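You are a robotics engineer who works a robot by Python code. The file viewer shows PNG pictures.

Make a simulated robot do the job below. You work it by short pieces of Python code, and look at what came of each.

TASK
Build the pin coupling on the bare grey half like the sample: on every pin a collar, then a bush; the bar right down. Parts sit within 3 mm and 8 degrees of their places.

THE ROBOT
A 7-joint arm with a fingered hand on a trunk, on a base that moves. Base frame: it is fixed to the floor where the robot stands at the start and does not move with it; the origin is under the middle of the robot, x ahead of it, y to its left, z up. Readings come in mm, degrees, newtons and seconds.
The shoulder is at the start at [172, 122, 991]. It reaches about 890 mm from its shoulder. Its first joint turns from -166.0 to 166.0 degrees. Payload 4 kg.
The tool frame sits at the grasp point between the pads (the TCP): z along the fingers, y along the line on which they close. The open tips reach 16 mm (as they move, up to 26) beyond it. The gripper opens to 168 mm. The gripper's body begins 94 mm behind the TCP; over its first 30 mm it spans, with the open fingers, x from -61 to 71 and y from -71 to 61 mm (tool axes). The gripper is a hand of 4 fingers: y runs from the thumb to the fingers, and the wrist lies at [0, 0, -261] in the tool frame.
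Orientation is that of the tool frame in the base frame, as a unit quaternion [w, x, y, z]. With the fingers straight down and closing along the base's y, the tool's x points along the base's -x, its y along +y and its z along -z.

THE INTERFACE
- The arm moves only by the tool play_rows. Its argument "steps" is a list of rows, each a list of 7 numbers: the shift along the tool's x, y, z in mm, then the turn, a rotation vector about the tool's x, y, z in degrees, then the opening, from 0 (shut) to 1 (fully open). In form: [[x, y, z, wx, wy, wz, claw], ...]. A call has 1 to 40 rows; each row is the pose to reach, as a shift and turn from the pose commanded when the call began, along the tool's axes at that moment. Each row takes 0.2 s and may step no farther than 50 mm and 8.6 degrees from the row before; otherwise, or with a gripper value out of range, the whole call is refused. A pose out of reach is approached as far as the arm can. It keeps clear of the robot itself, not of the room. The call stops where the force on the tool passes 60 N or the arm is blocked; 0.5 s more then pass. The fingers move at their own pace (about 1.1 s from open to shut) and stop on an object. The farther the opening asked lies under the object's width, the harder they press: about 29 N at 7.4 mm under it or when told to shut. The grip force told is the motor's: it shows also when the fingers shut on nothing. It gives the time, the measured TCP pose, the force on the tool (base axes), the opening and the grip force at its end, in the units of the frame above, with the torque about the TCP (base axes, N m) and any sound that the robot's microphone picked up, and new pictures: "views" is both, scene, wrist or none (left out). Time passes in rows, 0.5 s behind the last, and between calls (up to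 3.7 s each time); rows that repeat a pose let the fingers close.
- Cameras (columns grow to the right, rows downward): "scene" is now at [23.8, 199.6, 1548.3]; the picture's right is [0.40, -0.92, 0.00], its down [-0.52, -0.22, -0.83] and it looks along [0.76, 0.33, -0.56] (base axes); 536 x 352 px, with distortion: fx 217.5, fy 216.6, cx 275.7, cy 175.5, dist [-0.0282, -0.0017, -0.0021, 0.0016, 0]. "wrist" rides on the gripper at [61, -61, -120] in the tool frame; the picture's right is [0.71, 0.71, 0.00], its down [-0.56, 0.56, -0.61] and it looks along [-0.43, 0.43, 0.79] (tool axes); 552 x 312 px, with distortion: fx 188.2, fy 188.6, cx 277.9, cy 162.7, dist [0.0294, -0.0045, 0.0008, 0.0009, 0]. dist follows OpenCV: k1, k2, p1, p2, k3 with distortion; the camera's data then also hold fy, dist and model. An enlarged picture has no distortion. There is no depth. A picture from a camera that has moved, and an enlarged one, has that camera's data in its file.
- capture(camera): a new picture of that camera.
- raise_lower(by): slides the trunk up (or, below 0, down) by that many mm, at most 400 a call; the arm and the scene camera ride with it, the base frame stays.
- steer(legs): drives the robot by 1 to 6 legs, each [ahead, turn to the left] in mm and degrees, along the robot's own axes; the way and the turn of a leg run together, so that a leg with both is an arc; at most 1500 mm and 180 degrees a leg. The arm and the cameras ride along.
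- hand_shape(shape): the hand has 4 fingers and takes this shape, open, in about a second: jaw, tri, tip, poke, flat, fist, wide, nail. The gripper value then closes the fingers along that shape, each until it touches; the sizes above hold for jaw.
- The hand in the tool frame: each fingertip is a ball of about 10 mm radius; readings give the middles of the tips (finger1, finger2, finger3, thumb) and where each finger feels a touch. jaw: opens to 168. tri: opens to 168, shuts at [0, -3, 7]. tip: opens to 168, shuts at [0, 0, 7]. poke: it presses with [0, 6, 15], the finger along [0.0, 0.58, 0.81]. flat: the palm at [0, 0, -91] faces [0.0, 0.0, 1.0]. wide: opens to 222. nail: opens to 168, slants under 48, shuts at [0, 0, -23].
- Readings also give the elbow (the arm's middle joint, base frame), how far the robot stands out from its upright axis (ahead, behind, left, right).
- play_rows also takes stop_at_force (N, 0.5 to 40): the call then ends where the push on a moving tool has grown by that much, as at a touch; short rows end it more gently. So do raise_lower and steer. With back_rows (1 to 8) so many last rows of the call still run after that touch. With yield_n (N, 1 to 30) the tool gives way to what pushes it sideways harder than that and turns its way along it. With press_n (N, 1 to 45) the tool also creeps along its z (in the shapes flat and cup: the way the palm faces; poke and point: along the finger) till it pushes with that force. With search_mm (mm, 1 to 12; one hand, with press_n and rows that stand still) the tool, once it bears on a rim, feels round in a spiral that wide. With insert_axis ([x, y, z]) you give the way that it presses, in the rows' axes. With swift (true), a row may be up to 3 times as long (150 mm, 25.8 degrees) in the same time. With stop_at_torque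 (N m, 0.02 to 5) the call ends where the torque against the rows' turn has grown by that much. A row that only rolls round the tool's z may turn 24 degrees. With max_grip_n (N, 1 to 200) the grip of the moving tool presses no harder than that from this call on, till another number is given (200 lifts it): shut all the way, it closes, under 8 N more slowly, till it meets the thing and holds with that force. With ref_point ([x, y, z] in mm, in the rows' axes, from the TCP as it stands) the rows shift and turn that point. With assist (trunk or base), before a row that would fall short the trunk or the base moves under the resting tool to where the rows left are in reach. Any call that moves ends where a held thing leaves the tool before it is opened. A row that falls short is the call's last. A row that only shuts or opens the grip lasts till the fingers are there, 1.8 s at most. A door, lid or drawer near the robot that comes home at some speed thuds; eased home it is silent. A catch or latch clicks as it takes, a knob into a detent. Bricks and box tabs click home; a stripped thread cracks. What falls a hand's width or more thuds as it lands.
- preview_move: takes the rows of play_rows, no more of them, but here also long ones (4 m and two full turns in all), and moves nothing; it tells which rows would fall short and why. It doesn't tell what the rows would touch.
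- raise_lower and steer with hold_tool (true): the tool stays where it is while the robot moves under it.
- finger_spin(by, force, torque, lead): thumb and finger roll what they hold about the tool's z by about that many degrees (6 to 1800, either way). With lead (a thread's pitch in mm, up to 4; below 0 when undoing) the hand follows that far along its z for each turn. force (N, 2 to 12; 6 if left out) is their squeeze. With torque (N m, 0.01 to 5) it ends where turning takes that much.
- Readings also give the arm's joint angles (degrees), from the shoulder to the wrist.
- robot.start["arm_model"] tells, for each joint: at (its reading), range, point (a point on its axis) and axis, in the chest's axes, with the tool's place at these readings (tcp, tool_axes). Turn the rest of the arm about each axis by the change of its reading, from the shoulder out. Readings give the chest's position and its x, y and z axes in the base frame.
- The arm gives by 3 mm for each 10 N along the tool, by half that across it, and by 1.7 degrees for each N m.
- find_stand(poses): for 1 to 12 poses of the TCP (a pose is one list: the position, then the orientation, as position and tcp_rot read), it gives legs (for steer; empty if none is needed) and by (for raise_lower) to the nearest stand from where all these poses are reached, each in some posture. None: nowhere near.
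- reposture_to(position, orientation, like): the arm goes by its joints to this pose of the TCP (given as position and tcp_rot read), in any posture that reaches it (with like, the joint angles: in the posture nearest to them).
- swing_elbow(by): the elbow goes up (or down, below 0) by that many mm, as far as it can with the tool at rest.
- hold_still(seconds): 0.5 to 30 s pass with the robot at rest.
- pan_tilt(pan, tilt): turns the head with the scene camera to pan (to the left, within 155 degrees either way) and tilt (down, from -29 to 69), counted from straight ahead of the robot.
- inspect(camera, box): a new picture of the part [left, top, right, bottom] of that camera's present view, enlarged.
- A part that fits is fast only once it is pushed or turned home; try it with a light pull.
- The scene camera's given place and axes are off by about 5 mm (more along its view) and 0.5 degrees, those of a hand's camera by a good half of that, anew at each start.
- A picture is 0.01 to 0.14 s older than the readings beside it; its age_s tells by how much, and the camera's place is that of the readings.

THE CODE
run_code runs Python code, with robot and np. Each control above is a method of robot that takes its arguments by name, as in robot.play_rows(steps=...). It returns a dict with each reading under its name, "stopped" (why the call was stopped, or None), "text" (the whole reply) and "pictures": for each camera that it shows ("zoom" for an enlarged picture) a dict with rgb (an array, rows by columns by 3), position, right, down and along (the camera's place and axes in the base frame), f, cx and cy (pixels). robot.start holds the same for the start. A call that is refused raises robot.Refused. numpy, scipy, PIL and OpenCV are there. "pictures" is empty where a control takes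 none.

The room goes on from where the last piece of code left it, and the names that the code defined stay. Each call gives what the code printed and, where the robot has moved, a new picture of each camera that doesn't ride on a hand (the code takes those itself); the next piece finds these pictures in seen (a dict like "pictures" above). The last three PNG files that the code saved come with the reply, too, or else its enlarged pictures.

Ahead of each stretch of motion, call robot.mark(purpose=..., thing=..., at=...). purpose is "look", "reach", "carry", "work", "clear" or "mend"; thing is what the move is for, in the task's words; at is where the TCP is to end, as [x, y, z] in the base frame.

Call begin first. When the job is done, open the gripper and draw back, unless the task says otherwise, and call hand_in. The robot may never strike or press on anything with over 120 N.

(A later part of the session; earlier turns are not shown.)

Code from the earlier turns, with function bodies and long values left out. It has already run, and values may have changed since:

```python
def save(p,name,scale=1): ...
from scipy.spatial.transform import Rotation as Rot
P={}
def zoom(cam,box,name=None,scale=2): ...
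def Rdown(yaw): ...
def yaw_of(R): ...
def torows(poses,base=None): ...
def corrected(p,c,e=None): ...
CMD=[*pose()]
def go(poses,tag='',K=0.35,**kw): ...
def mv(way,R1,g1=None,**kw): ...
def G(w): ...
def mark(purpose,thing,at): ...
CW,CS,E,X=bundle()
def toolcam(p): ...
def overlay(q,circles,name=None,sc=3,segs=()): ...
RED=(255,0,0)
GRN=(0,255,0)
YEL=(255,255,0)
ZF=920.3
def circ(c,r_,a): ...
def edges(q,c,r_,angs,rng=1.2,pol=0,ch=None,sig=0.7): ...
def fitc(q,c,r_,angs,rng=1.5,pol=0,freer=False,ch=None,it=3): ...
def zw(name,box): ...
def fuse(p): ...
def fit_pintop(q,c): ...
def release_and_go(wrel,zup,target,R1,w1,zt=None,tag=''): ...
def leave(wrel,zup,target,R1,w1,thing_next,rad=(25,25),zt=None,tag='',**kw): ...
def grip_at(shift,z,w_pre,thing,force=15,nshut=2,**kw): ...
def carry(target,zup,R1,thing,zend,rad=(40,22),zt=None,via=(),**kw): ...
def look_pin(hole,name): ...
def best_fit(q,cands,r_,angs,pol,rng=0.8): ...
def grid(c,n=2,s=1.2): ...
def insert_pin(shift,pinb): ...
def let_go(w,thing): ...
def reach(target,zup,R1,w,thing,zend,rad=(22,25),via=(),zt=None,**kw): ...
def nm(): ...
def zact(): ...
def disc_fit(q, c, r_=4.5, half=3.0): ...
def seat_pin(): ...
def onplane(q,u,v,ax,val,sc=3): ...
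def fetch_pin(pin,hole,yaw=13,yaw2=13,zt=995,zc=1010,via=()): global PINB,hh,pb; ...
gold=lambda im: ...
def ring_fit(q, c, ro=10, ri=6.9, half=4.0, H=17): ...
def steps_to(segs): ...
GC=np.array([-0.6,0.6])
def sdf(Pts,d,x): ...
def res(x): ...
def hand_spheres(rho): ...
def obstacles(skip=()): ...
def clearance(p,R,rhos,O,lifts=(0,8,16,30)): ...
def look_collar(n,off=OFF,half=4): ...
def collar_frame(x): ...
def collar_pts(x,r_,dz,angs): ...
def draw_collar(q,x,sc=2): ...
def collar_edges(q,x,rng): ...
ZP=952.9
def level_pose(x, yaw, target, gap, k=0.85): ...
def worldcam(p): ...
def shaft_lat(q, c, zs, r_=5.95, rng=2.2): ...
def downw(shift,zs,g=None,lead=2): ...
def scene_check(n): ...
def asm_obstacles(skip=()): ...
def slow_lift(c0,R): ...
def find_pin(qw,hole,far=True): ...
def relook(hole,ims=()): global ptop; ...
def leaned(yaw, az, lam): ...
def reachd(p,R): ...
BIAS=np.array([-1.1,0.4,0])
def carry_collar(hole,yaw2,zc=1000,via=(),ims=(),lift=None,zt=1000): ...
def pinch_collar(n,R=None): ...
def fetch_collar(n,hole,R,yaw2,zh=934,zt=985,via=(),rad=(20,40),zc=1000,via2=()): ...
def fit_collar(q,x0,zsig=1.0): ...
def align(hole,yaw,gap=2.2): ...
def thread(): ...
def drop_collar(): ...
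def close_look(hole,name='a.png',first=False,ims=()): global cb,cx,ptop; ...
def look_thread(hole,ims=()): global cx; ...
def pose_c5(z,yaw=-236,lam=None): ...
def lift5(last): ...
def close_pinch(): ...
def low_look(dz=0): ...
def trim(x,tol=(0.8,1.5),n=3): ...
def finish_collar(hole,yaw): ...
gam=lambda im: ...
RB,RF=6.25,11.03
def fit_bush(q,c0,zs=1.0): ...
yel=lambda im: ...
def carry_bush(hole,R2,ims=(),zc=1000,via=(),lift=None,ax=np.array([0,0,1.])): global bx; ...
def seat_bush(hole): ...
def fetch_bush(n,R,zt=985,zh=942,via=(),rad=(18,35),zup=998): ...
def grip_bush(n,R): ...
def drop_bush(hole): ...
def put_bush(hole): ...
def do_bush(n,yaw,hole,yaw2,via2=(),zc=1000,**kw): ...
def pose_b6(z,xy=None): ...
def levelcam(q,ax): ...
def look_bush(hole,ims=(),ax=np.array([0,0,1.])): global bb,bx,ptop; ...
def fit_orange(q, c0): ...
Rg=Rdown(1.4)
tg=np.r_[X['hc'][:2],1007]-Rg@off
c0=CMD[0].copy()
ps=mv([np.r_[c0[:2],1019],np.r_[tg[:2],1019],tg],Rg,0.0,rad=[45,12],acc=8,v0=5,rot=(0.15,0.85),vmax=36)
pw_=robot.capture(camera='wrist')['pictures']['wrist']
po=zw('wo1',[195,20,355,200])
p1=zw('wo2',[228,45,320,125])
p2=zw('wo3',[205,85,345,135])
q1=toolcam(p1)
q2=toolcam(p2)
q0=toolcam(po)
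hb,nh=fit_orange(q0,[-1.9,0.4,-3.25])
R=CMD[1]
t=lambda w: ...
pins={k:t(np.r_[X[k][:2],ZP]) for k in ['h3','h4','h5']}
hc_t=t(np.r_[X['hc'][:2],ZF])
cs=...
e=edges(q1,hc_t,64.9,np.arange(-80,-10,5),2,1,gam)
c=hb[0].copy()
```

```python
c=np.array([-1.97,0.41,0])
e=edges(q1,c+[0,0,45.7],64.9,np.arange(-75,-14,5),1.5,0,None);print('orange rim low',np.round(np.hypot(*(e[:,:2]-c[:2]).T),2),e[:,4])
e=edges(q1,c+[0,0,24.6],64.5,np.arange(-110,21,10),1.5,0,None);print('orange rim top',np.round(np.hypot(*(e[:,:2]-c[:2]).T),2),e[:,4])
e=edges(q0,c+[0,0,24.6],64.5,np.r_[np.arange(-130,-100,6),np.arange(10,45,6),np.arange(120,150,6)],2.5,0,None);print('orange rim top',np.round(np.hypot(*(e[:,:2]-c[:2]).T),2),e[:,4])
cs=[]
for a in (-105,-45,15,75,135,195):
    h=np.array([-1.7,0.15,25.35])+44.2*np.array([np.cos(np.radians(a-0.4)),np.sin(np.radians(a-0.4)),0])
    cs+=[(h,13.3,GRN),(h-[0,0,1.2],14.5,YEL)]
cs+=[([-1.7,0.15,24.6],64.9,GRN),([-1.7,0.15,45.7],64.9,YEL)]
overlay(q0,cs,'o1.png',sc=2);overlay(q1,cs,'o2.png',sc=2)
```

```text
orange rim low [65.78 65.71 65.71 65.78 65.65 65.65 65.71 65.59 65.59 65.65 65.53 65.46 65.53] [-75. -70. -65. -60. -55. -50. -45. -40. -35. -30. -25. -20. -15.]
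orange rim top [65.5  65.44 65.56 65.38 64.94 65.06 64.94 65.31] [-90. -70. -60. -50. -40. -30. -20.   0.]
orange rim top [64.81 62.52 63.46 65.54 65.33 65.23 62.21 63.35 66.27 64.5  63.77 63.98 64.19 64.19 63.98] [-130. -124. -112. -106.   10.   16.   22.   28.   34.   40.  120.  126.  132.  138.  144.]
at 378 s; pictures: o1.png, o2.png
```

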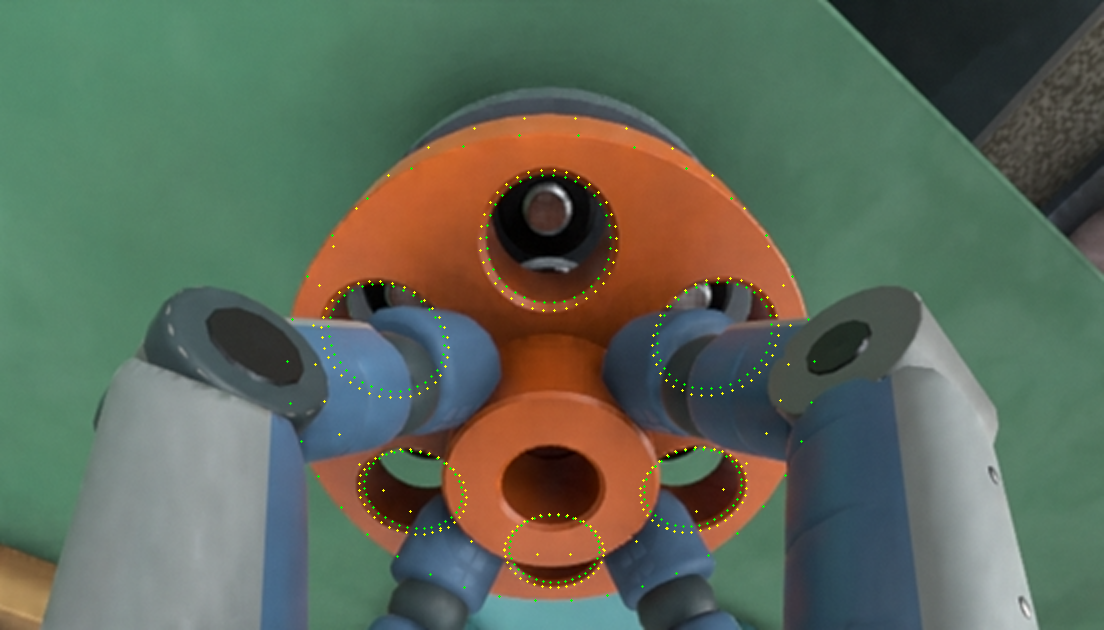

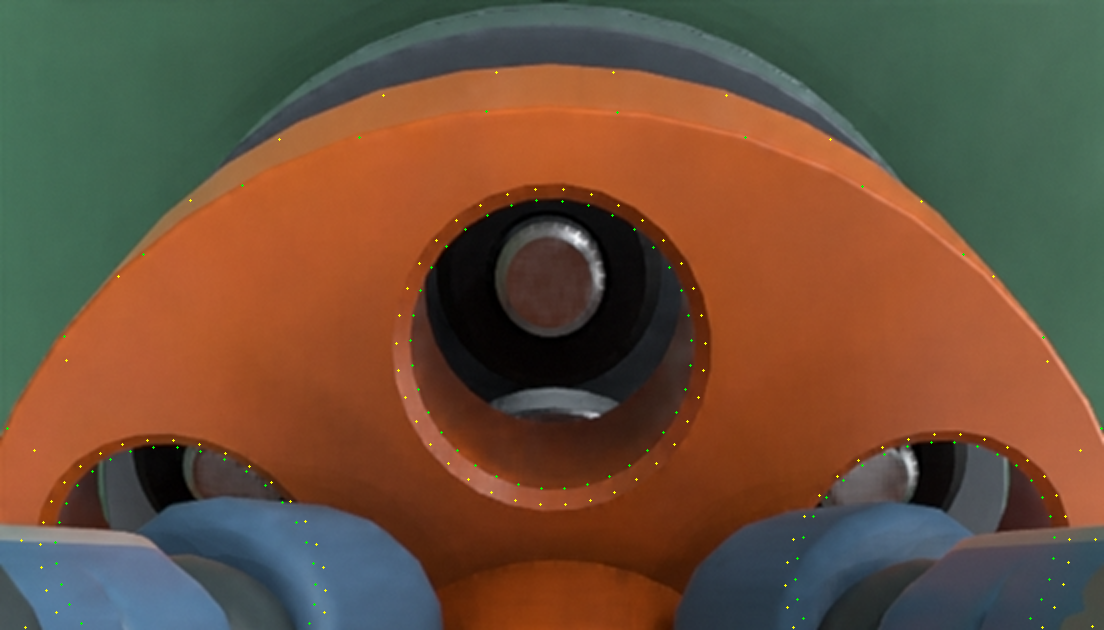

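```python
p0,R0=CMD[0].copy(),CMD[1].copy()
R1=R0@Rot.from_rotvec([0,0,np.radians(0.35)]).as_matrix()
sh=R0@np.array([-1.5,0.35,0]);sh[2]=0
zs=steps_to([(7,3.5),(13,2),(28,4),(35.5,1.5)])
ps=[(p0+sh*min(1,(i+1)/2)-[0,0,z],R1,0.0) for i,z in enumerate(zs)]
mark('carry','orange half',np.r_[(p0+sh)[:2],975.5])
r=go(ps,'lower orange',stop_at_force=7)
print(r['text'][:900])
po=zw('wo4',[195,20,355,200]);fuse(po);save(po,'wo4.png',2)
zs_=zoom('scene',[305,175,365,235],'sz2',2)
print(CMD[0])
```

```text
t 382.0 pos [578.7, 113.7, 975.3] yaw -0.5 tilt [0.23, -0.34] F [-0.5, -0.2, -6.3] M [0.03, 0.01, -0.02] w 40.5 gf 29.1 stop stopped in row 14: the force on the tool changed by as much as was asked; the commanded pose now lies on the row's line, as far along as the tool got
   meas-cmd [ 2.19 -1.28  2.73] [-0.09  0.08 -0.17] tips [[25.0, 0.2, 4.7], [0.6, 25.6, 6.6], [-26.2, -0.5, 4.8], [-0.7, -27.6, 5.3]]
time: 382.0
position: [578.7, 113.7, 975.3]
tcp_rot: [0.002, -0.01, 1.0, -0.003]
force: [-0.5, -0.2, -6.3]
moment: [0.03, 0.01, -0.02]
grip_width: 40.5
gripper_force: 29.1
shape: jaw
fingertips: [[25.0, 0.2, 4.7], [0.6, 25.6, 6.6], [-26.2, -0.5, 4.8], [-0.7, -27.6, 5.3]]
touch: [[23.0, -0.5, 5.6], [-0.4, 23.0, 5.6], [-22.6, -0.6, 4.8], [-0.4, -24.2, 5.2]]
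joint angles: [71.6, -57.1, -6.0, 131.3, 0.5, 54.4, -93.0]
elbow: [321.9, 120.1, 1374.8]
joints allow a turn about the tool's z of: [300.0, -80.0]
trunk travel left (down, up): [-593.0, -3.0]
robot x, y, heading: [172.6, 253.8, 13.2]
stands out: [444.0, 263.0, 267.0, 303.0]
chest position: [170.1, 250.7, 1108.6]
chest axes: [[0.9736, 0.2284, -0.0003], [-0.2284, 0.9736, 0.0002], [0.0003, -0.0002, 1.0]]
head pan, tilt: [-21.9, 47.1]
stopped in row 14: the force on the tool changed by as much as was asked; the commanded pose now lies on th
[578.04 114.12 975.31]
at 382 s; pictures: scene, wo4.png, sz2.png
```

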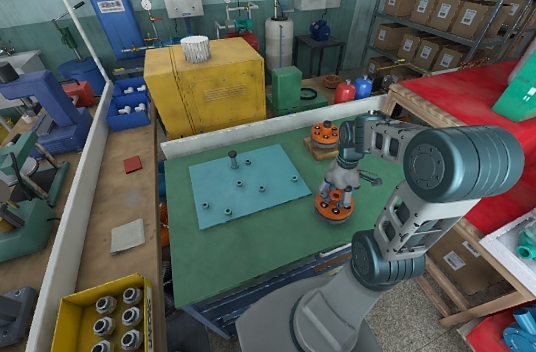

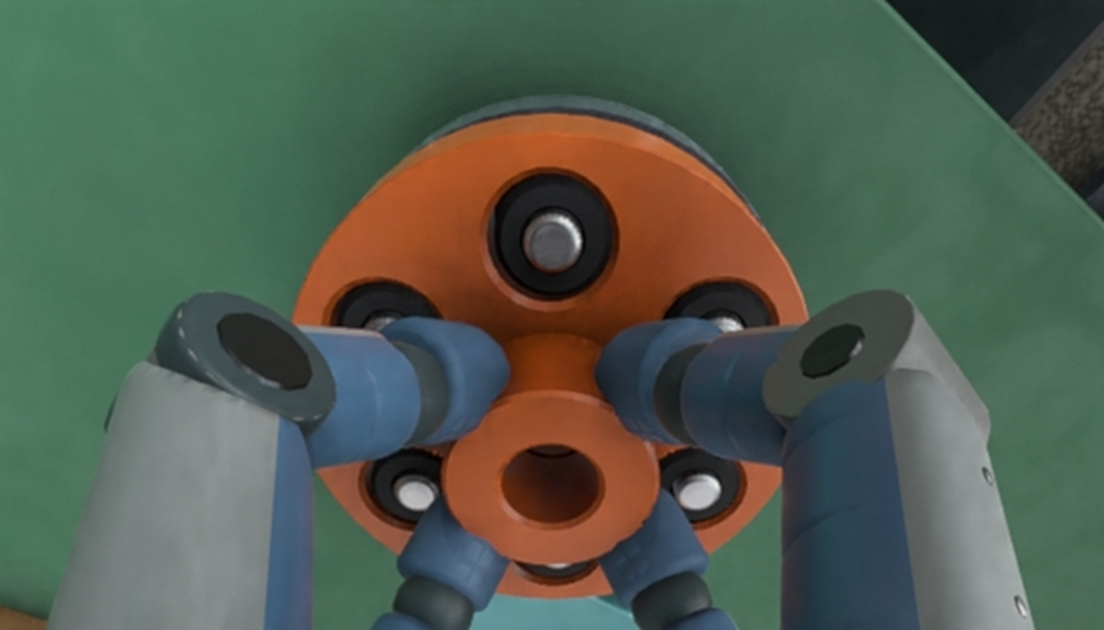

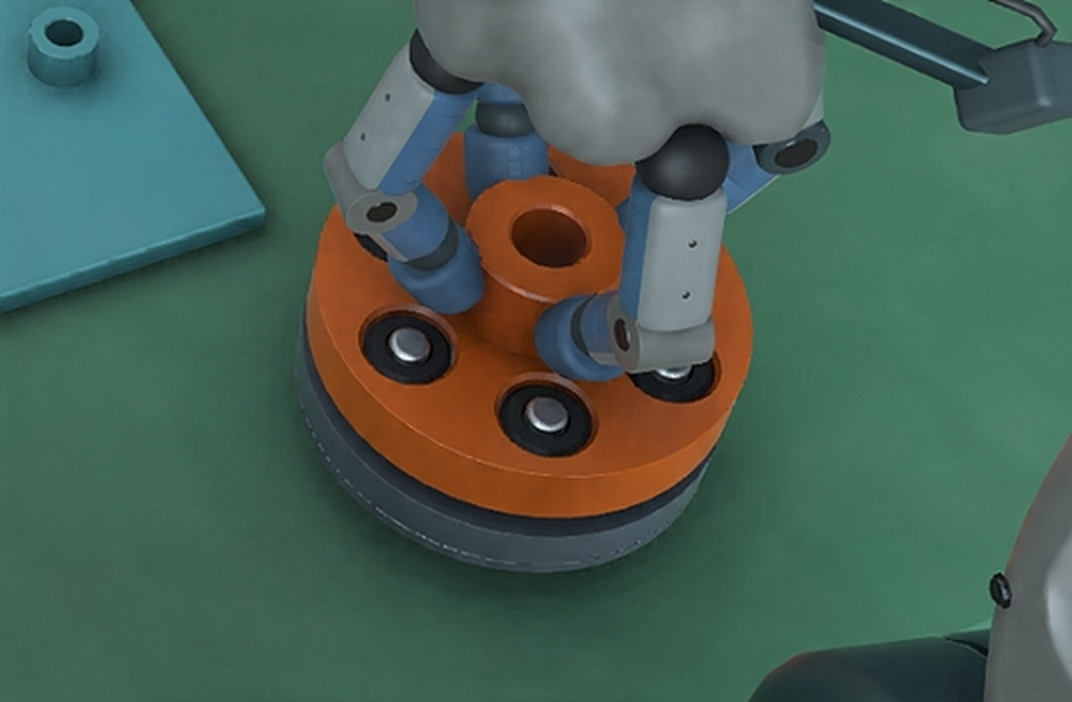

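```python
R0=np.diag([-1.,1,-1]);print(Rdown(0),yaw_of(CMD[1]))
for z in (971,1000,1012,1030):
    for yw in (1,):
        d=reachd(np.r_[X['bar'][:2],z],Rdown(yw));print(z,np.round(d,1),np.hypot(*d).round(1))
d=reachd(np.array([836,292,990.]),Rdown(0));print(np.hypot(*d))
q=toolcam(po);hb2,nh2=fit_orange(q,[-1.9,0.4,-3.25]);print(hb2,nh2)
f=fit_pintop(q,np.r_[nh2[0][:2],22.4]);print(f)
```

```text
[[-1.  0.  0.]
 [ 0.  1.  0.]
 [ 0.  0. -1.]] 1.2616224182173363
971 [501.8 127.6] 517.8
1000 [501.8 156.6] 525.7
1012 [501.8 168.6] 529.4
1030 [501.8 186.6] 535.4
466.6501585052609
(array([-1.73,  0.11, -2.05]), np.float64(10.941605871795604), 0.05495070409814303, 57) (array([ 29.72, -31.39,  25.35]), np.float64(13.307059258177226), 0.04086949771413373, 54)
((array([ 29.23, -32.04,  22.4 ]), 4.65, 0.1159540823947052, 32), (array([ 29.39, -32.13,  23.6 ]), 5.9, 0.1050052726564872, 17))
at 382 s; pictures: none, as the robot has not moved
```

```python
r=let_go(64,'orange half')
Rb=Rdown(1.2)
tb=np.r_[X['bar'][:2],1000]+Rb@BIAS*0-Rb@np.r_[GC,0]
c0=CMD[0].copy()
mark('reach','bar',np.r_[tb[:2],971])
ps=mv([np.r_[c0[:2],1024],np.r_[tb[:2],1018],tb],Rb,G(52),rad=[22,18],acc=9,v0=7,gr=(.2,.8),rot=(.15,.85))
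print(np.array([p[0] for p in ps]).round(0))
r=go(ps,'reach bar')
pw_=robot.capture(camera='wrist')['pictures']['wrist'];fuse(pw_);save(pw_,'w_now.png',2)
pb=zw('wb1',[225,95,325,185]);fuse(pb);save(pb,'wb1.png',2)
print(CMD[0])
```

```text
t 383.7 pos [577.7, 114.8, 977.3] yaw 1.3 tilt [0.35, -0.34] F [0.5, 1.1, 0.1] M [0.02, 0.0, 0.0] w 64.1 gf 0.1 stop None
   meas-cmd [-0.34  0.68  1.99] [-0.05 -0.12 -0.  ] tips [[41.8, 0.1, 6.2], [0.3, 42.0, 6.1], [-40.9, -0.2, 5.1], [0.0, -41.9, 7.1]]
[[ 578.  114.  985.]
 [ 578.  114. 1002.]
 [ 586.  124. 1022.]
 [ 608.  151. 1023.]
 [ 634.  182. 1023.]
 [ 660.  214. 1022.]
 [ 687.  246. 1022.]
 [ 713.  278. 1021.]
 [ 739.  310. 1021.]
 [ 766.  342. 1020.]
 [ 792.  374. 1020.]
 [ 818.  405. 1019.]
 [ 840.  432. 1019.]
 [ 856.  452. 1018.]
 [ 864.  461. 1008.]
 [ 865.  462. 1000.]]
t 387.3 pos [865.9, 464.1, 1000.6] yaw 1.1 tilt [0.11, 0.12] F [0.7, -0.3, 0.3] M [-0.02, -0.01, -0.03] w 51.7 gf 0.1 stop None
   meas-cmd [1.25 2.09 0.6 ] [ 0.12 -0.11 -0.05] tips [[34.7, -0.6, 6.8], [-0.2, 36.3, 7.4], [-34.9, 0.1, 7.4], [-0.2, -36.9, 7.7]]
[ 864.83  463.58 1000.54]
at 387 s; pictures: scene, w_now.png, wb1.png
```

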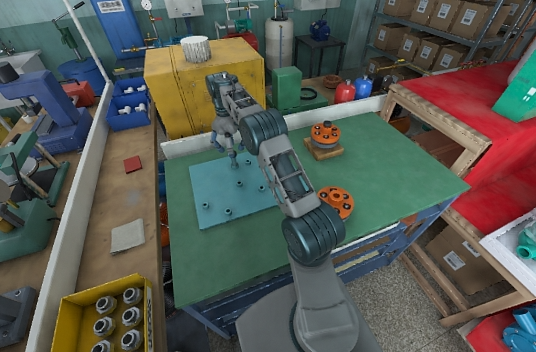

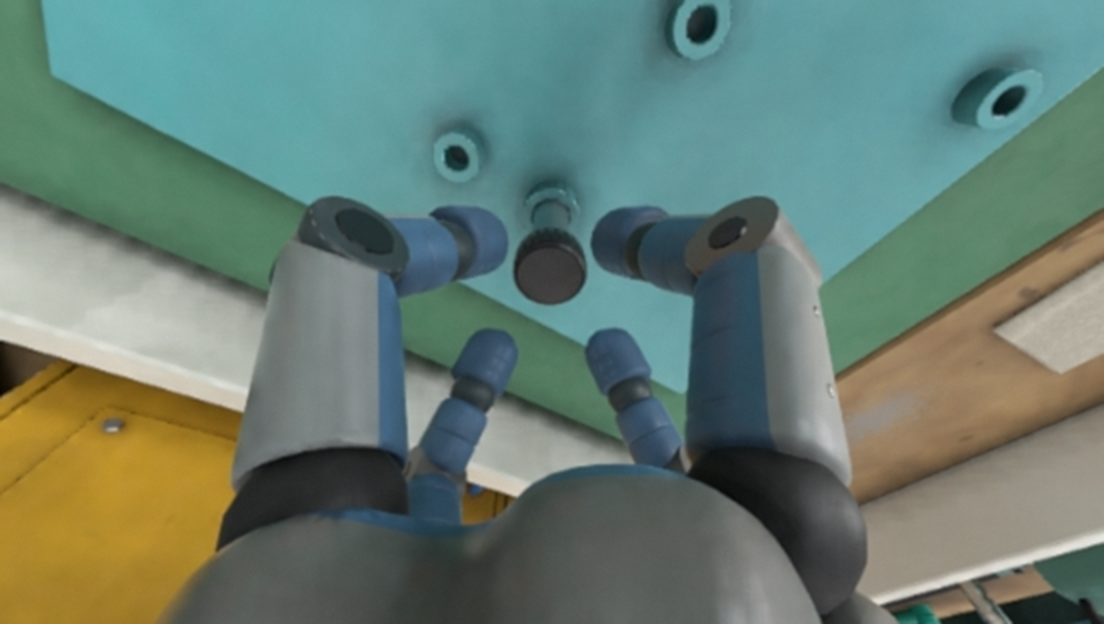

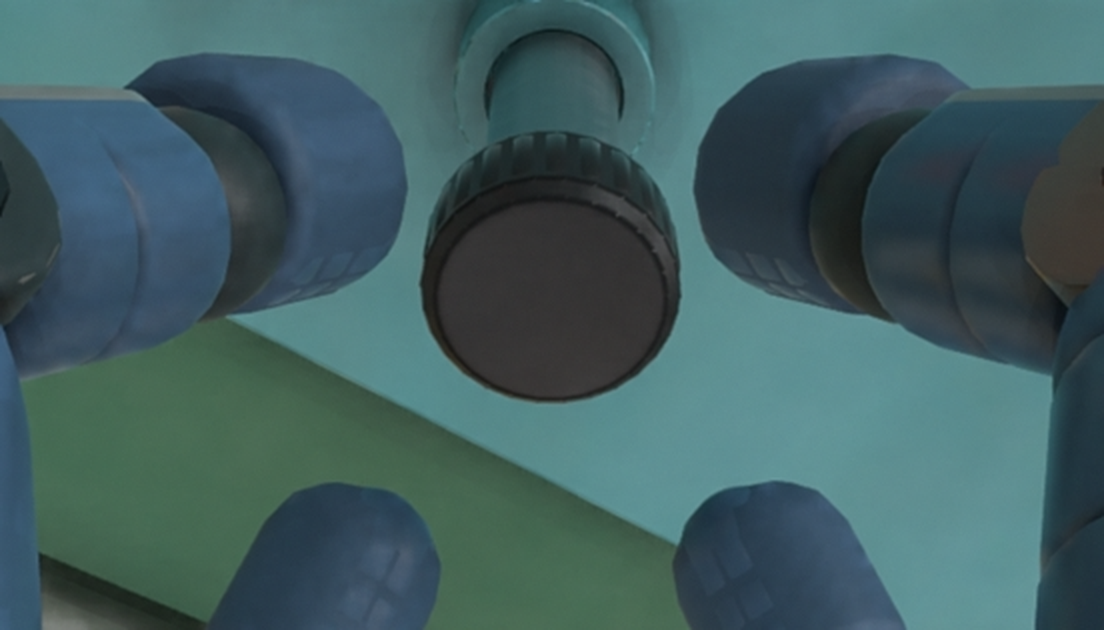

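```python
pb2=zw('wb2',[229,80,321,160]);fuse(pb2)
q=toolcam(pb2);zc=CMD[0][2]
sk=fitc(q,[0,0,zc-(888+15)],16.7,np.r_[np.arange(-150,-100,5),np.arange(10,60,5)],rng=3,pol=0,freer=False);print('socket outer',sk)
si=fitc(q,sk[0],11,np.arange(-140,50,5),rng=1.5,pol=1,freer=True);print('socket inner',si)
for zt in (970,971,972,973,974):
    top=fitc(q,[0,0,zc-zt],14.7,np.arange(0,360,6),rng=2.0,pol=-1,freer=True,ch=gam);print(zt,top)
top=fitc(q,[0,0,zc-972],14.7,np.arange(0,360,6),rng=2.0,pol=-1,freer=True,ch=gam)
c=top[0]
overlay(q,[(c,top[1],RED),(c+[0,0,2],16.7,GRN),(c+[0,0,16],16.7,YEL),(si[0],si[1],RED),(si[0],16.7,GRN)],'o1.png',sc=2)
zs_=zoom('scene',[210,130,260,180],'sz3',2)
```

```text
socket outer (array([-0.56, -0.6 , 97.56]), 16.7, 0.11141504702201743, 19)
socket inner (array([-1.47, -0.14, 97.56]), np.float64(11.996645621625351), 0.028937632863744876, 38)
970 (array([-0.71, -0.37, 30.56]), np.float64(15.899809695265192), 0.11286116783717234, 40)
971 (array([-1.88,  0.23, 29.56]), np.float64(14.672320266803668), 0.028641357039082462, 60)
972 (array([-1.45, -0.18, 28.56]), np.float64(14.574337173260675), 0.030091946012723803, 60)
973 (array([-1.03, -0.59, 27.56]), np.float64(14.477730070014188), 0.02949423421666208, 60)
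974 (array([-0.6 , -0.99, 26.56]), np.float64(14.381008131948281), 0.030254211090314048, 60)
at 387 s; pictures: o1.png, sz3.png
```

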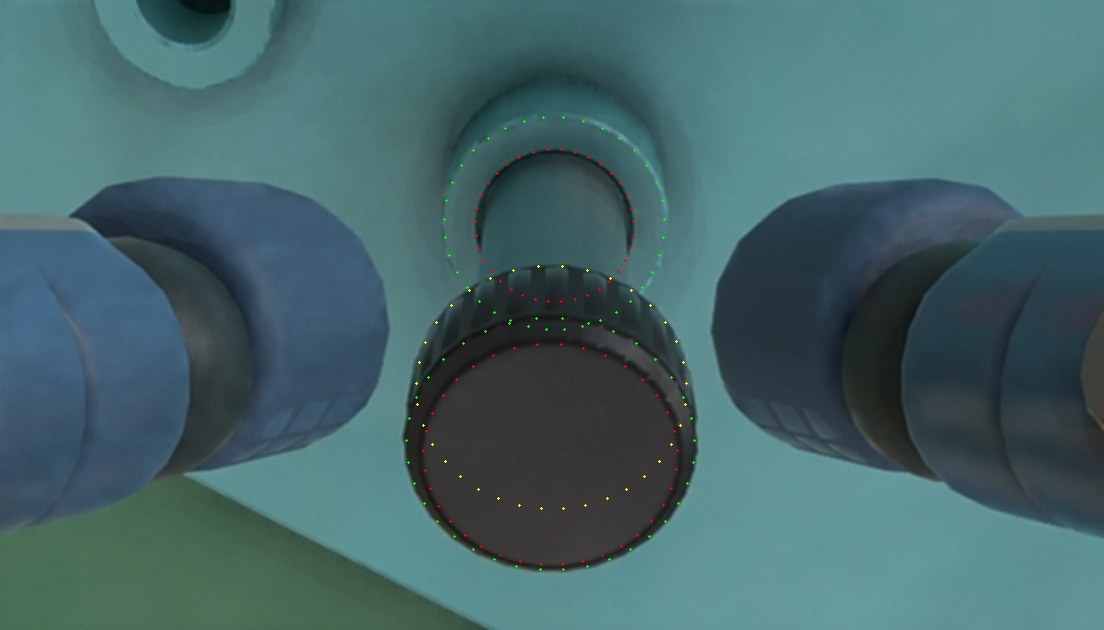

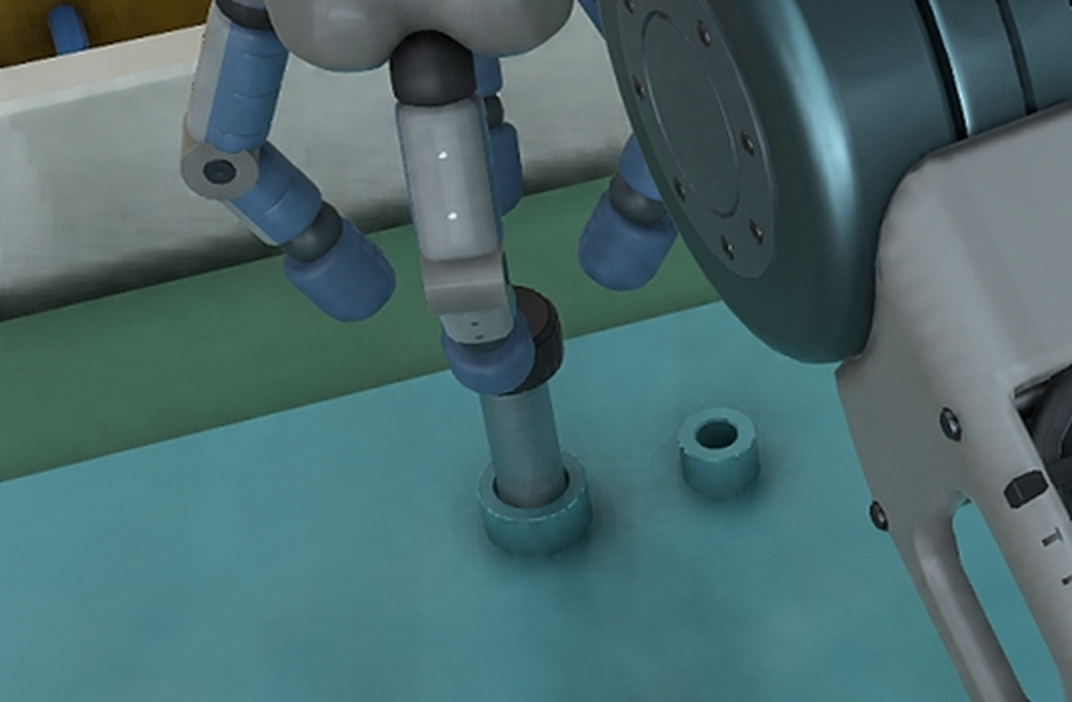

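```python
r=grip_at(np.array([-0.5,-0.8]),973.0,42,'bar',force=18)
print(r['touch'] if 'touch' in r else None)
pb=zw('wb3',[225,90,325,200]);fuse(pb);save(pb,'wb3.png',2)
q=toolcam(pb);zc=CMD[0][2];print(CMD[0])
for zt in (971,972,973):
    top=fitc(q,[-1,0,zc-zt],14.6,np.arange(0,360,6),rng=1.5,pol=-1,freer=True,ch=gam);print(zt,top)
si=fitc(q,[-1,0,zc-903],12,np.arange(-140,50,5),rng=1.5,pol=1,freer=True);print('socket inner',si)
```

```text
t 389.5 pos [865.6, 461.0, 973.5] yaw 1.1 tilt [0.11, 0.12] F [-0.6, 0.9, 0.6] M [0.03, 0.04, -0.03] w 30.5 gf 12.5 stop None
   meas-cmd [ 0.3  -1.93  0.5 ] [ 0.04 -0.11 -0.02] tips [[23.0, -0.1, 7.1], [-0.3, 22.9, 6.8], [-23.1, 0.3, 5.7], [-0.3, -24.3, 6.0]]
[[17.0, -0.1, 6.8], [0.0, 16.2, 6.7], [-17.5, 0.7, 6.4], [-0.2, -16.6, 6.4]]
[865.56 461.74 973.37]
971 (array([-2.17,  1.03,  2.37]), np.float64(14.6935059401142), 0.06958928103655732, 60)
972 (array([-1.65,  0.53,  1.37]), np.float64(14.57493585812052), 0.07786521961277547, 60)
973 (array([-1.13,  0.03,  0.37]), np.float64(14.455064461811531), 0.07632815349383298, 60)
socket inner (array([-0.39,  0.91, 70.37]), np.float64(12.024710011295058), 0.05049451652789472, 38)
at 390 s; pictures: scene, wb3.png
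```

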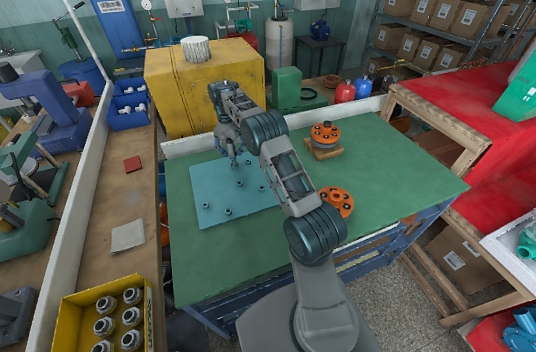

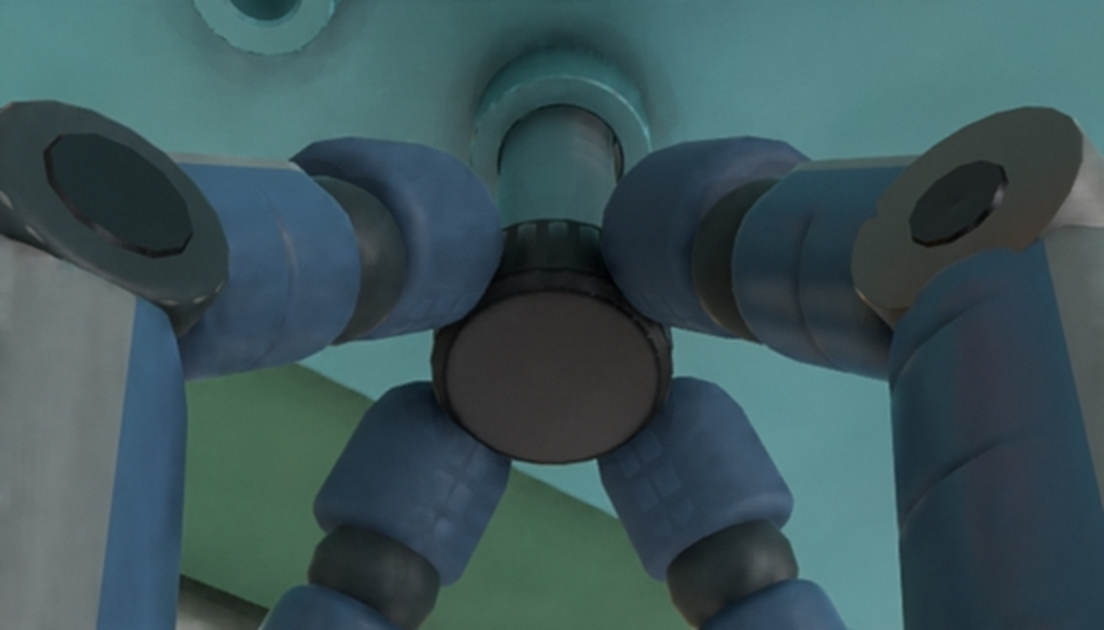

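```python
c0=CMD[0].copy();Rb=Rdown(1.2)
tg=np.r_[X['hc'][:2],1072]-Rb@np.array([-1.0,0.5,0])
mark('carry','bar',np.r_[tg[:2],996])
mid=c0[:2]+0.5*(tg[:2]-c0[:2])
ps=mv([np.r_[c0[:2],1025],np.r_[mid,1086],np.r_[tg[:2],1086],tg],Rb,0.0,rad=[26,70,14],acc=8,v0=5,vmax=38,rot=(0.15,0.85))
print(np.array([p[0] for p in ps]).round(0))
pv=robot.preview_move(steps=torows(ps,base=CMD))['text'];print(pv)
if 'every row is in reach' in pv:
    r=go(ps,'carry bar')
    pw_=robot.capture(camera='wrist')['pictures']['wrist'];fuse(pw_);save(pw_,'w_now.png',2)
    pb=zw('wb4',[229,60,321,160]);fuse(pb);save(pb,'wb4.png',2)
    zs_=zoom('scene',[305,160,365,230],'sz4',2)
    print(CMD[0])
```

```text
[[ 866.  462.  980.]
 [ 866.  462.  994.]
 [ 863.  459. 1016.]
 [ 849.  441. 1032.]
 [ 827.  415. 1041.]
 [ 804.  387. 1051.]
 [ 781.  360. 1061.]
 [ 758.  332. 1070.]
 [ 735.  305. 1078.]
 [ 712.  276. 1083.]
 [ 689.  248. 1086.]
 [ 665.  220. 1086.]
 [ 642.  191. 1086.]
 [ 619.  163. 1086.]
 [ 600.  141. 1086.]
 [ 586.  124. 1086.]
 [ 578.  115. 1079.]
 [ 577.  114. 1072.]]
every row is in reach
fingertips at the last pose, as now bent (base frame): [[555.0, 113.0, 1065.0], [578.0, 136.0, 1065.0], [601.0, 114.0, 1066.0], [579.0, 89.0, 1066.0]]
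t 393.5 pos [577.3, 112.2, 1072.5] yaw 1.3 tilt [-0.23, 0.23] F [0.3, -0.9, -2.4] M [0.0, 0.0, 0.03] w 31.0 gf 18.0 stop None
   meas-cmd [-0.09 -1.52  0.5 ] [0.23 0.23 0.06] tips [[22.3, 0.0, 5.6], [0.1, 23.4, 6.8], [-23.1, 0.3, 5.7], [0.1, -23.0, 6.2]]
[ 578.14  112.63 1072.4 ]
at 394 s; pictures: scene, w_now.png, wb4.png, sz4.png
```

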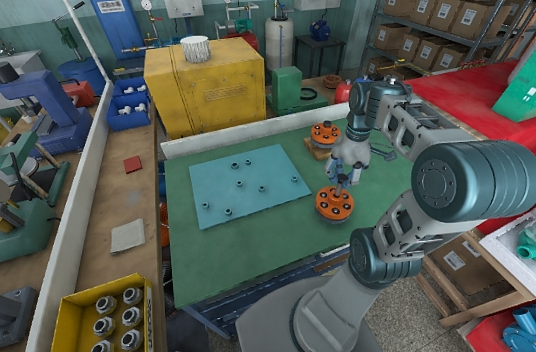

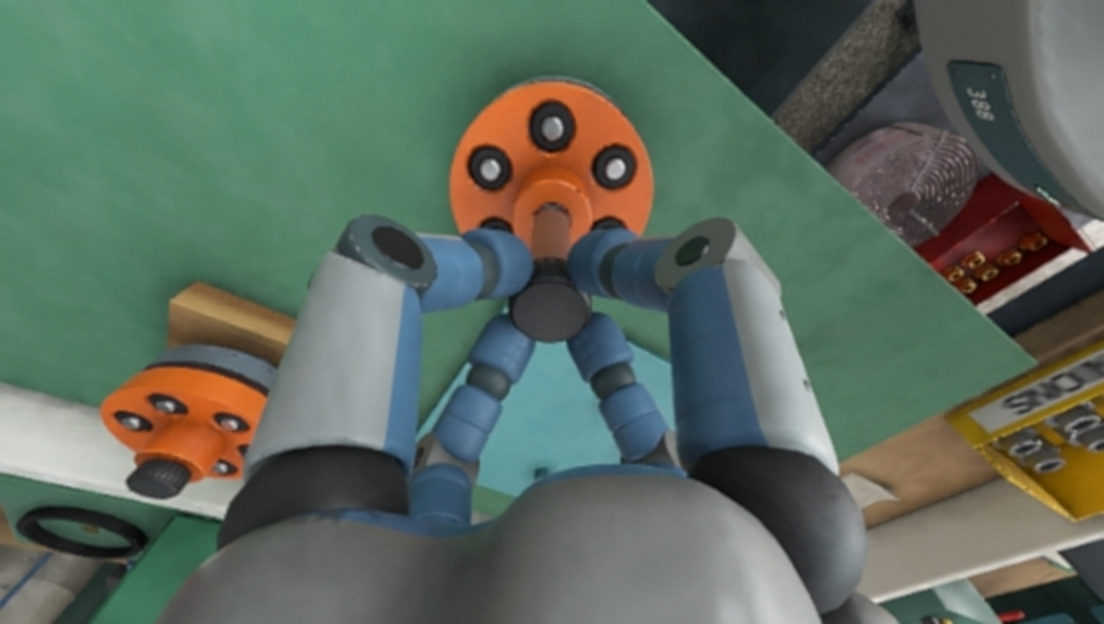

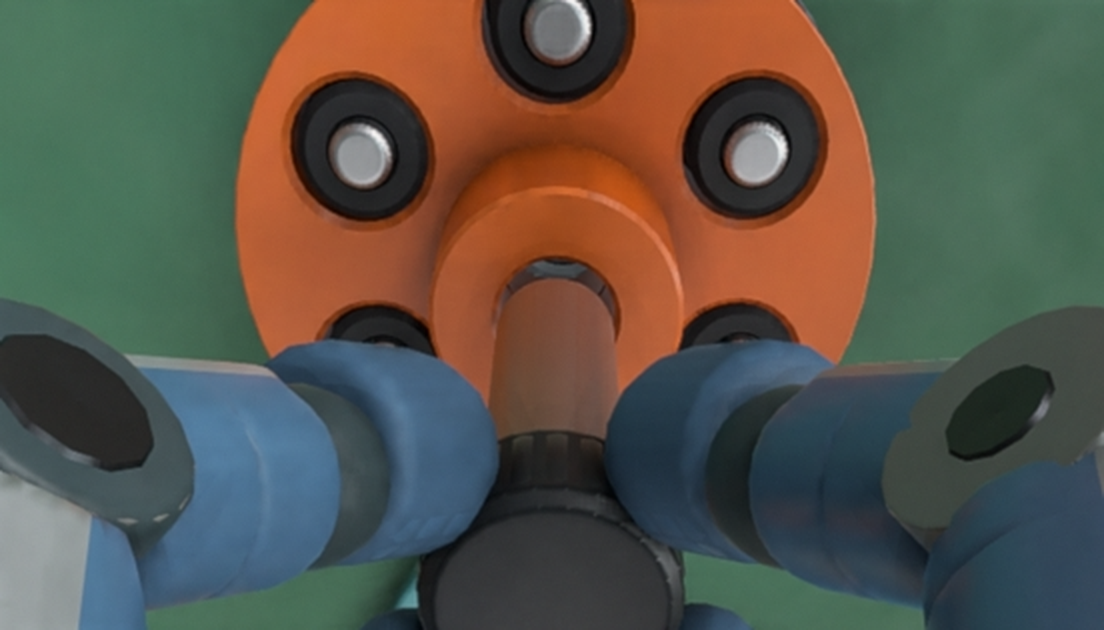

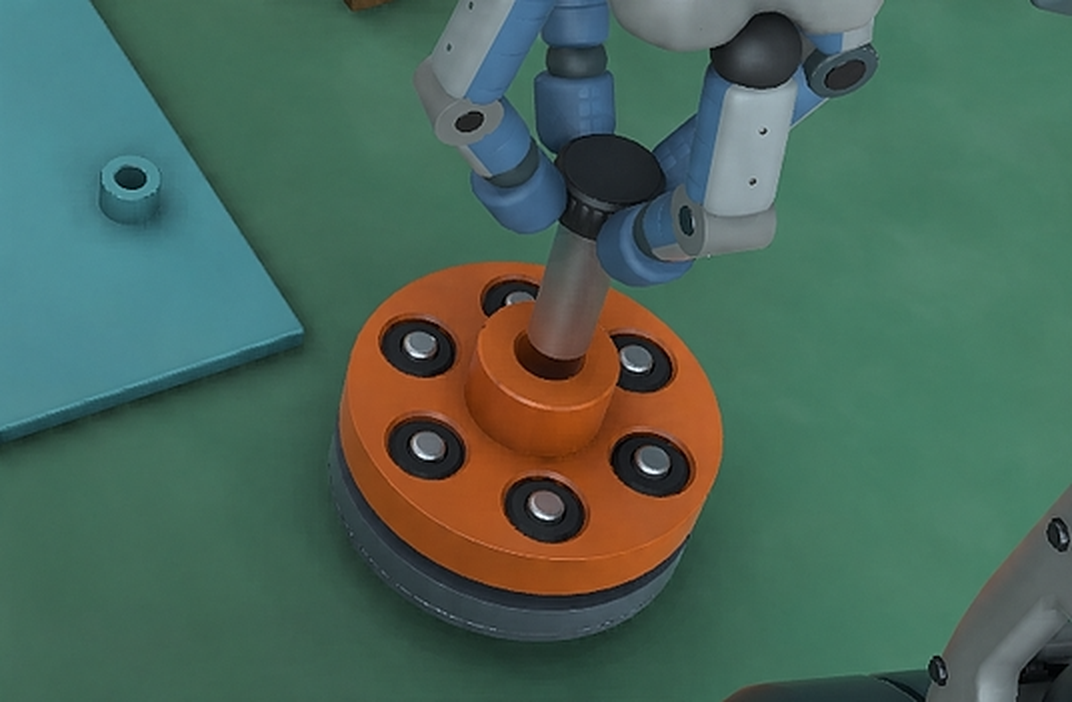

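```python
pb=zw('wb5',[246,85,306,125]);fuse(pb);q=toolcam(pb);zc=CMD[0][2];print(CMD[0])
q4=toolcam(P['wb4'])
zh=zc-978.7
hcT=CMD[1].T@(np.r_[X['hc'][:2],978.7]-CMD[0]);print(hcT)
ho=fitc(q,hcT,22.7,np.arange(-140,51,5),rng=1.5,pol=0,freer=True);print('hub top outer',ho)
bi=fitc(q,hcT,12.2,np.arange(-130,41,5),rng=1.0,pol=1,freer=True);print('bore chamfer',bi)
for k in ('h3','h4','h5'):
    c=CMD[1].T@(np.r_[X[k][:2],951]-CMD[0])
    print(k,c.round(2),fitc(toolcam(zw('wbx',[229,40,321,110])),c,14.5,np.arange(0,360,6),rng=1.3,pol=0,freer=True)[:3])
top=fitc(toolcam(zw('wby',[240,125,310,180])),[-1.5,0.5,1.4],14.6,np.arange(0,360,6),rng=1.5,pol=-1,freer=True,ch=gam);print('top',top)
tip=np.array([-1.2,0.5,84.0])
overlay(q,[(hcT,22.7,GRN),(hcT,12.2,GRN),(tip,10.3,RED),(tip-[0,0,30],10.3,YEL),(tip-[0,0,60],10.3,YEL)],'o1.png',sc=2)
zs_=zoom('scene',[325,182,350,204],'sz5',2)
```

```text
[ 578.27  112.54 1072.41]
[-0.36  1.39 93.72]
hub top outer (array([-0.77,  0.37, 93.72]), np.float64(23.347686801004542), 0.09425810018577963, 35)
bore chamfer (array([-0.08,  1.34, 93.72]), np.float64(12.071907915939741), 0.09863069158848382, 25)
h3 [-12.07 -41.   121.25] (array([-12.29, -41.52, 121.25]), np.float64(13.952917301121818), 0.13171189613219275)
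h4 [ 30.71 -29.75 121.39] (array([ 30.16, -30.26, 121.39]), np.float64(14.078406695811639), 0.1463829738717488)
h5 [ 42.09  12.71 121.56] (array([ 41.5 ,  12.27, 121.56]), np.float64(14.192062752523643), 0.14167675554785752)
top (array([-2. ,  0.8,  1.4]), np.float64(14.579392022775329), 0.06079628974808937, 60)
at 394 s; pictures: o1.png, sz5.png
```

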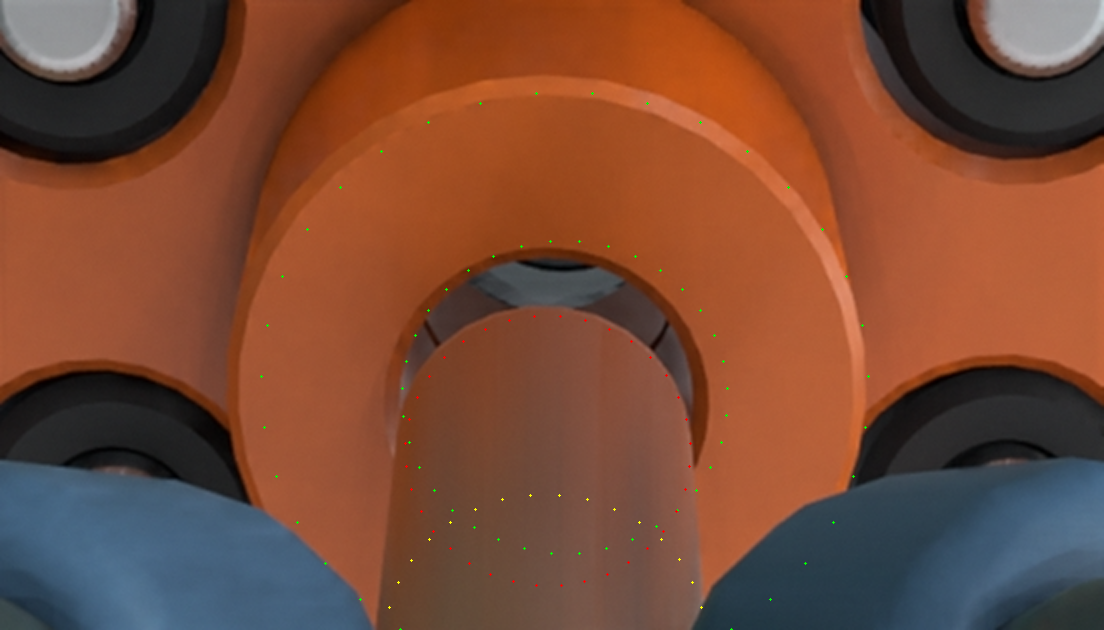

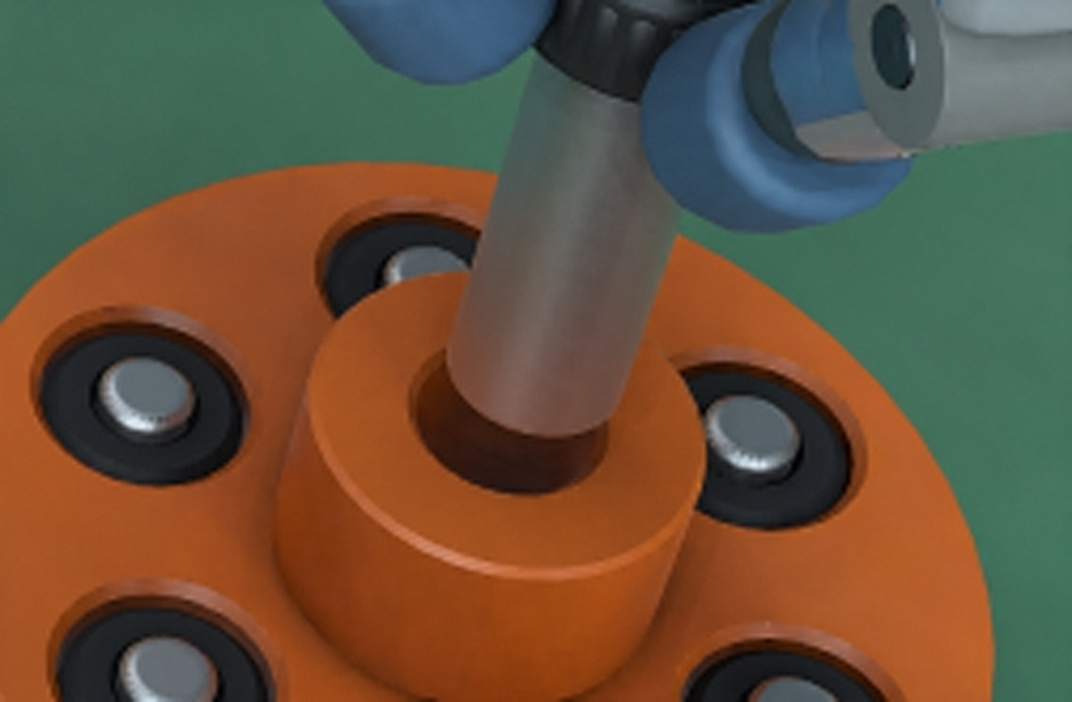

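```python
qs=corrected(P['sz5'],CS,E['s3']);qw=worldcam(P['wb5'])
hw=np.r_[X['hc'][:2],978.7]
# hub top in each view
az_s=np.degrees(np.arctan2(*(qs['position'][:2]-hw[:2])[::-1]));az_w=np.degrees(np.arctan2(*(qw['position'][:2]-hw[:2])[::-1]));print(az_s,az_w)
hs=fitc(qs,hw,22.7,np.arange(az_s-100,az_s+70,4),rng=3,pol=1);hs=fitc(qs,hs[0],22.7,np.arange(az_s-100,az_s+70,4),rng=.8,pol=1,freer=True);print('scene hub',hs)
bs=fitc(qs,hs[0]-[0,0,0.0],11.7,np.arange(az_s-90,az_s+80,4),rng=1.2,pol=1,freer=True);print('scene bore',bs)
hw_=fitc(qw,hw,22.7,np.arange(az_w-60,az_w+100,4),rng=1.2,pol=1);hw_=fitc(qw,hw_[0],22.7,np.arange(az_w-60,az_w+100,4),rng=.6,pol=1,freer=True);print('wrist hub',hw_)
bw=fitc(qw,hw_[0],11.7,np.arange(az_w-90,az_w+100,4),rng=.6,pol=1,freer=True);print('wrist bore',bw)
for z in (988,989,990,991,992):
    ts=fitc(qs,np.r_[hs[0][:2],z],10.6,np.arange(az_s-70,az_s+71,4),rng=2,pol=0);tw=fitc(qw,np.r_[hw_[0][:2],z],10.6,np.arange(az_w-70,az_w+71,4),rng=1.5,pol=0)
    print(z,'scene',(ts[0]-hs[0])[:2].round(2),round(ts[2],2),'wrist',(tw[0]-hw_[0])[:2].round(2),round(tw[2],2))
ts=fitc(qs,np.r_[hs[0][:2],990],10.6,np.arange(az_s-70,az_s+71,4),rng=2,pol=0);tw=fitc(qw,np.r_[hw_[0][:2],990],10.6,np.arange(az_w-70,az_w+71,4),rng=1.5,pol=0)
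overlay(qs,[(hs[0],hs[1],GRN),(hs[0],11.7,GRN),(ts[0],10.6,RED),(ts[0]+[0,0,40],10.6,YEL)],'o1.png',sc=2);overlay(qw,[(hw_[0],hw_[1],GRN),(hw_[0],11.7,GRN),(tw[0],10.6,RED)],'o2.png',sc=2)
```

```text
147.27249213508267 -133.3783768244474
scene hub (array([579.8 , 113.48, 978.7 ]), np.float64(22.874190462942828), 0.034371029458878155, 41)
scene bore (array([579.9 , 113.33, 978.7 ]), np.float64(12.128298693072619), 0.05200411518003365, 43)
wrist hub (array([579.16, 113.42, 978.7 ]), np.float64(22.426986851338366), 0.049819515807703496, 40)
wrist bore (array([579.73, 113.63, 978.7 ]), np.float64(12.169644413165347), 0.019061141418677607, 47)
988 scene [ 0.1  -1.51] 0.06 wrist [ 0.14 -0.5 ] 0.02
989 scene [-0.61 -1.05] 0.06 wrist [-0.11 -0.76] 0.03
990 scene [-1.32 -0.59] 0.04 wrist [-0.37 -1.03] 0.03
991 scene [-2.03 -0.13] 0.04 wrist [-0.62 -1.29] 0.03
992 scene [-2.75  0.33] 0.04 wrist [-0.87 -1.56] 0.03
at 394 s; pictures: o1.png, o2.png
```

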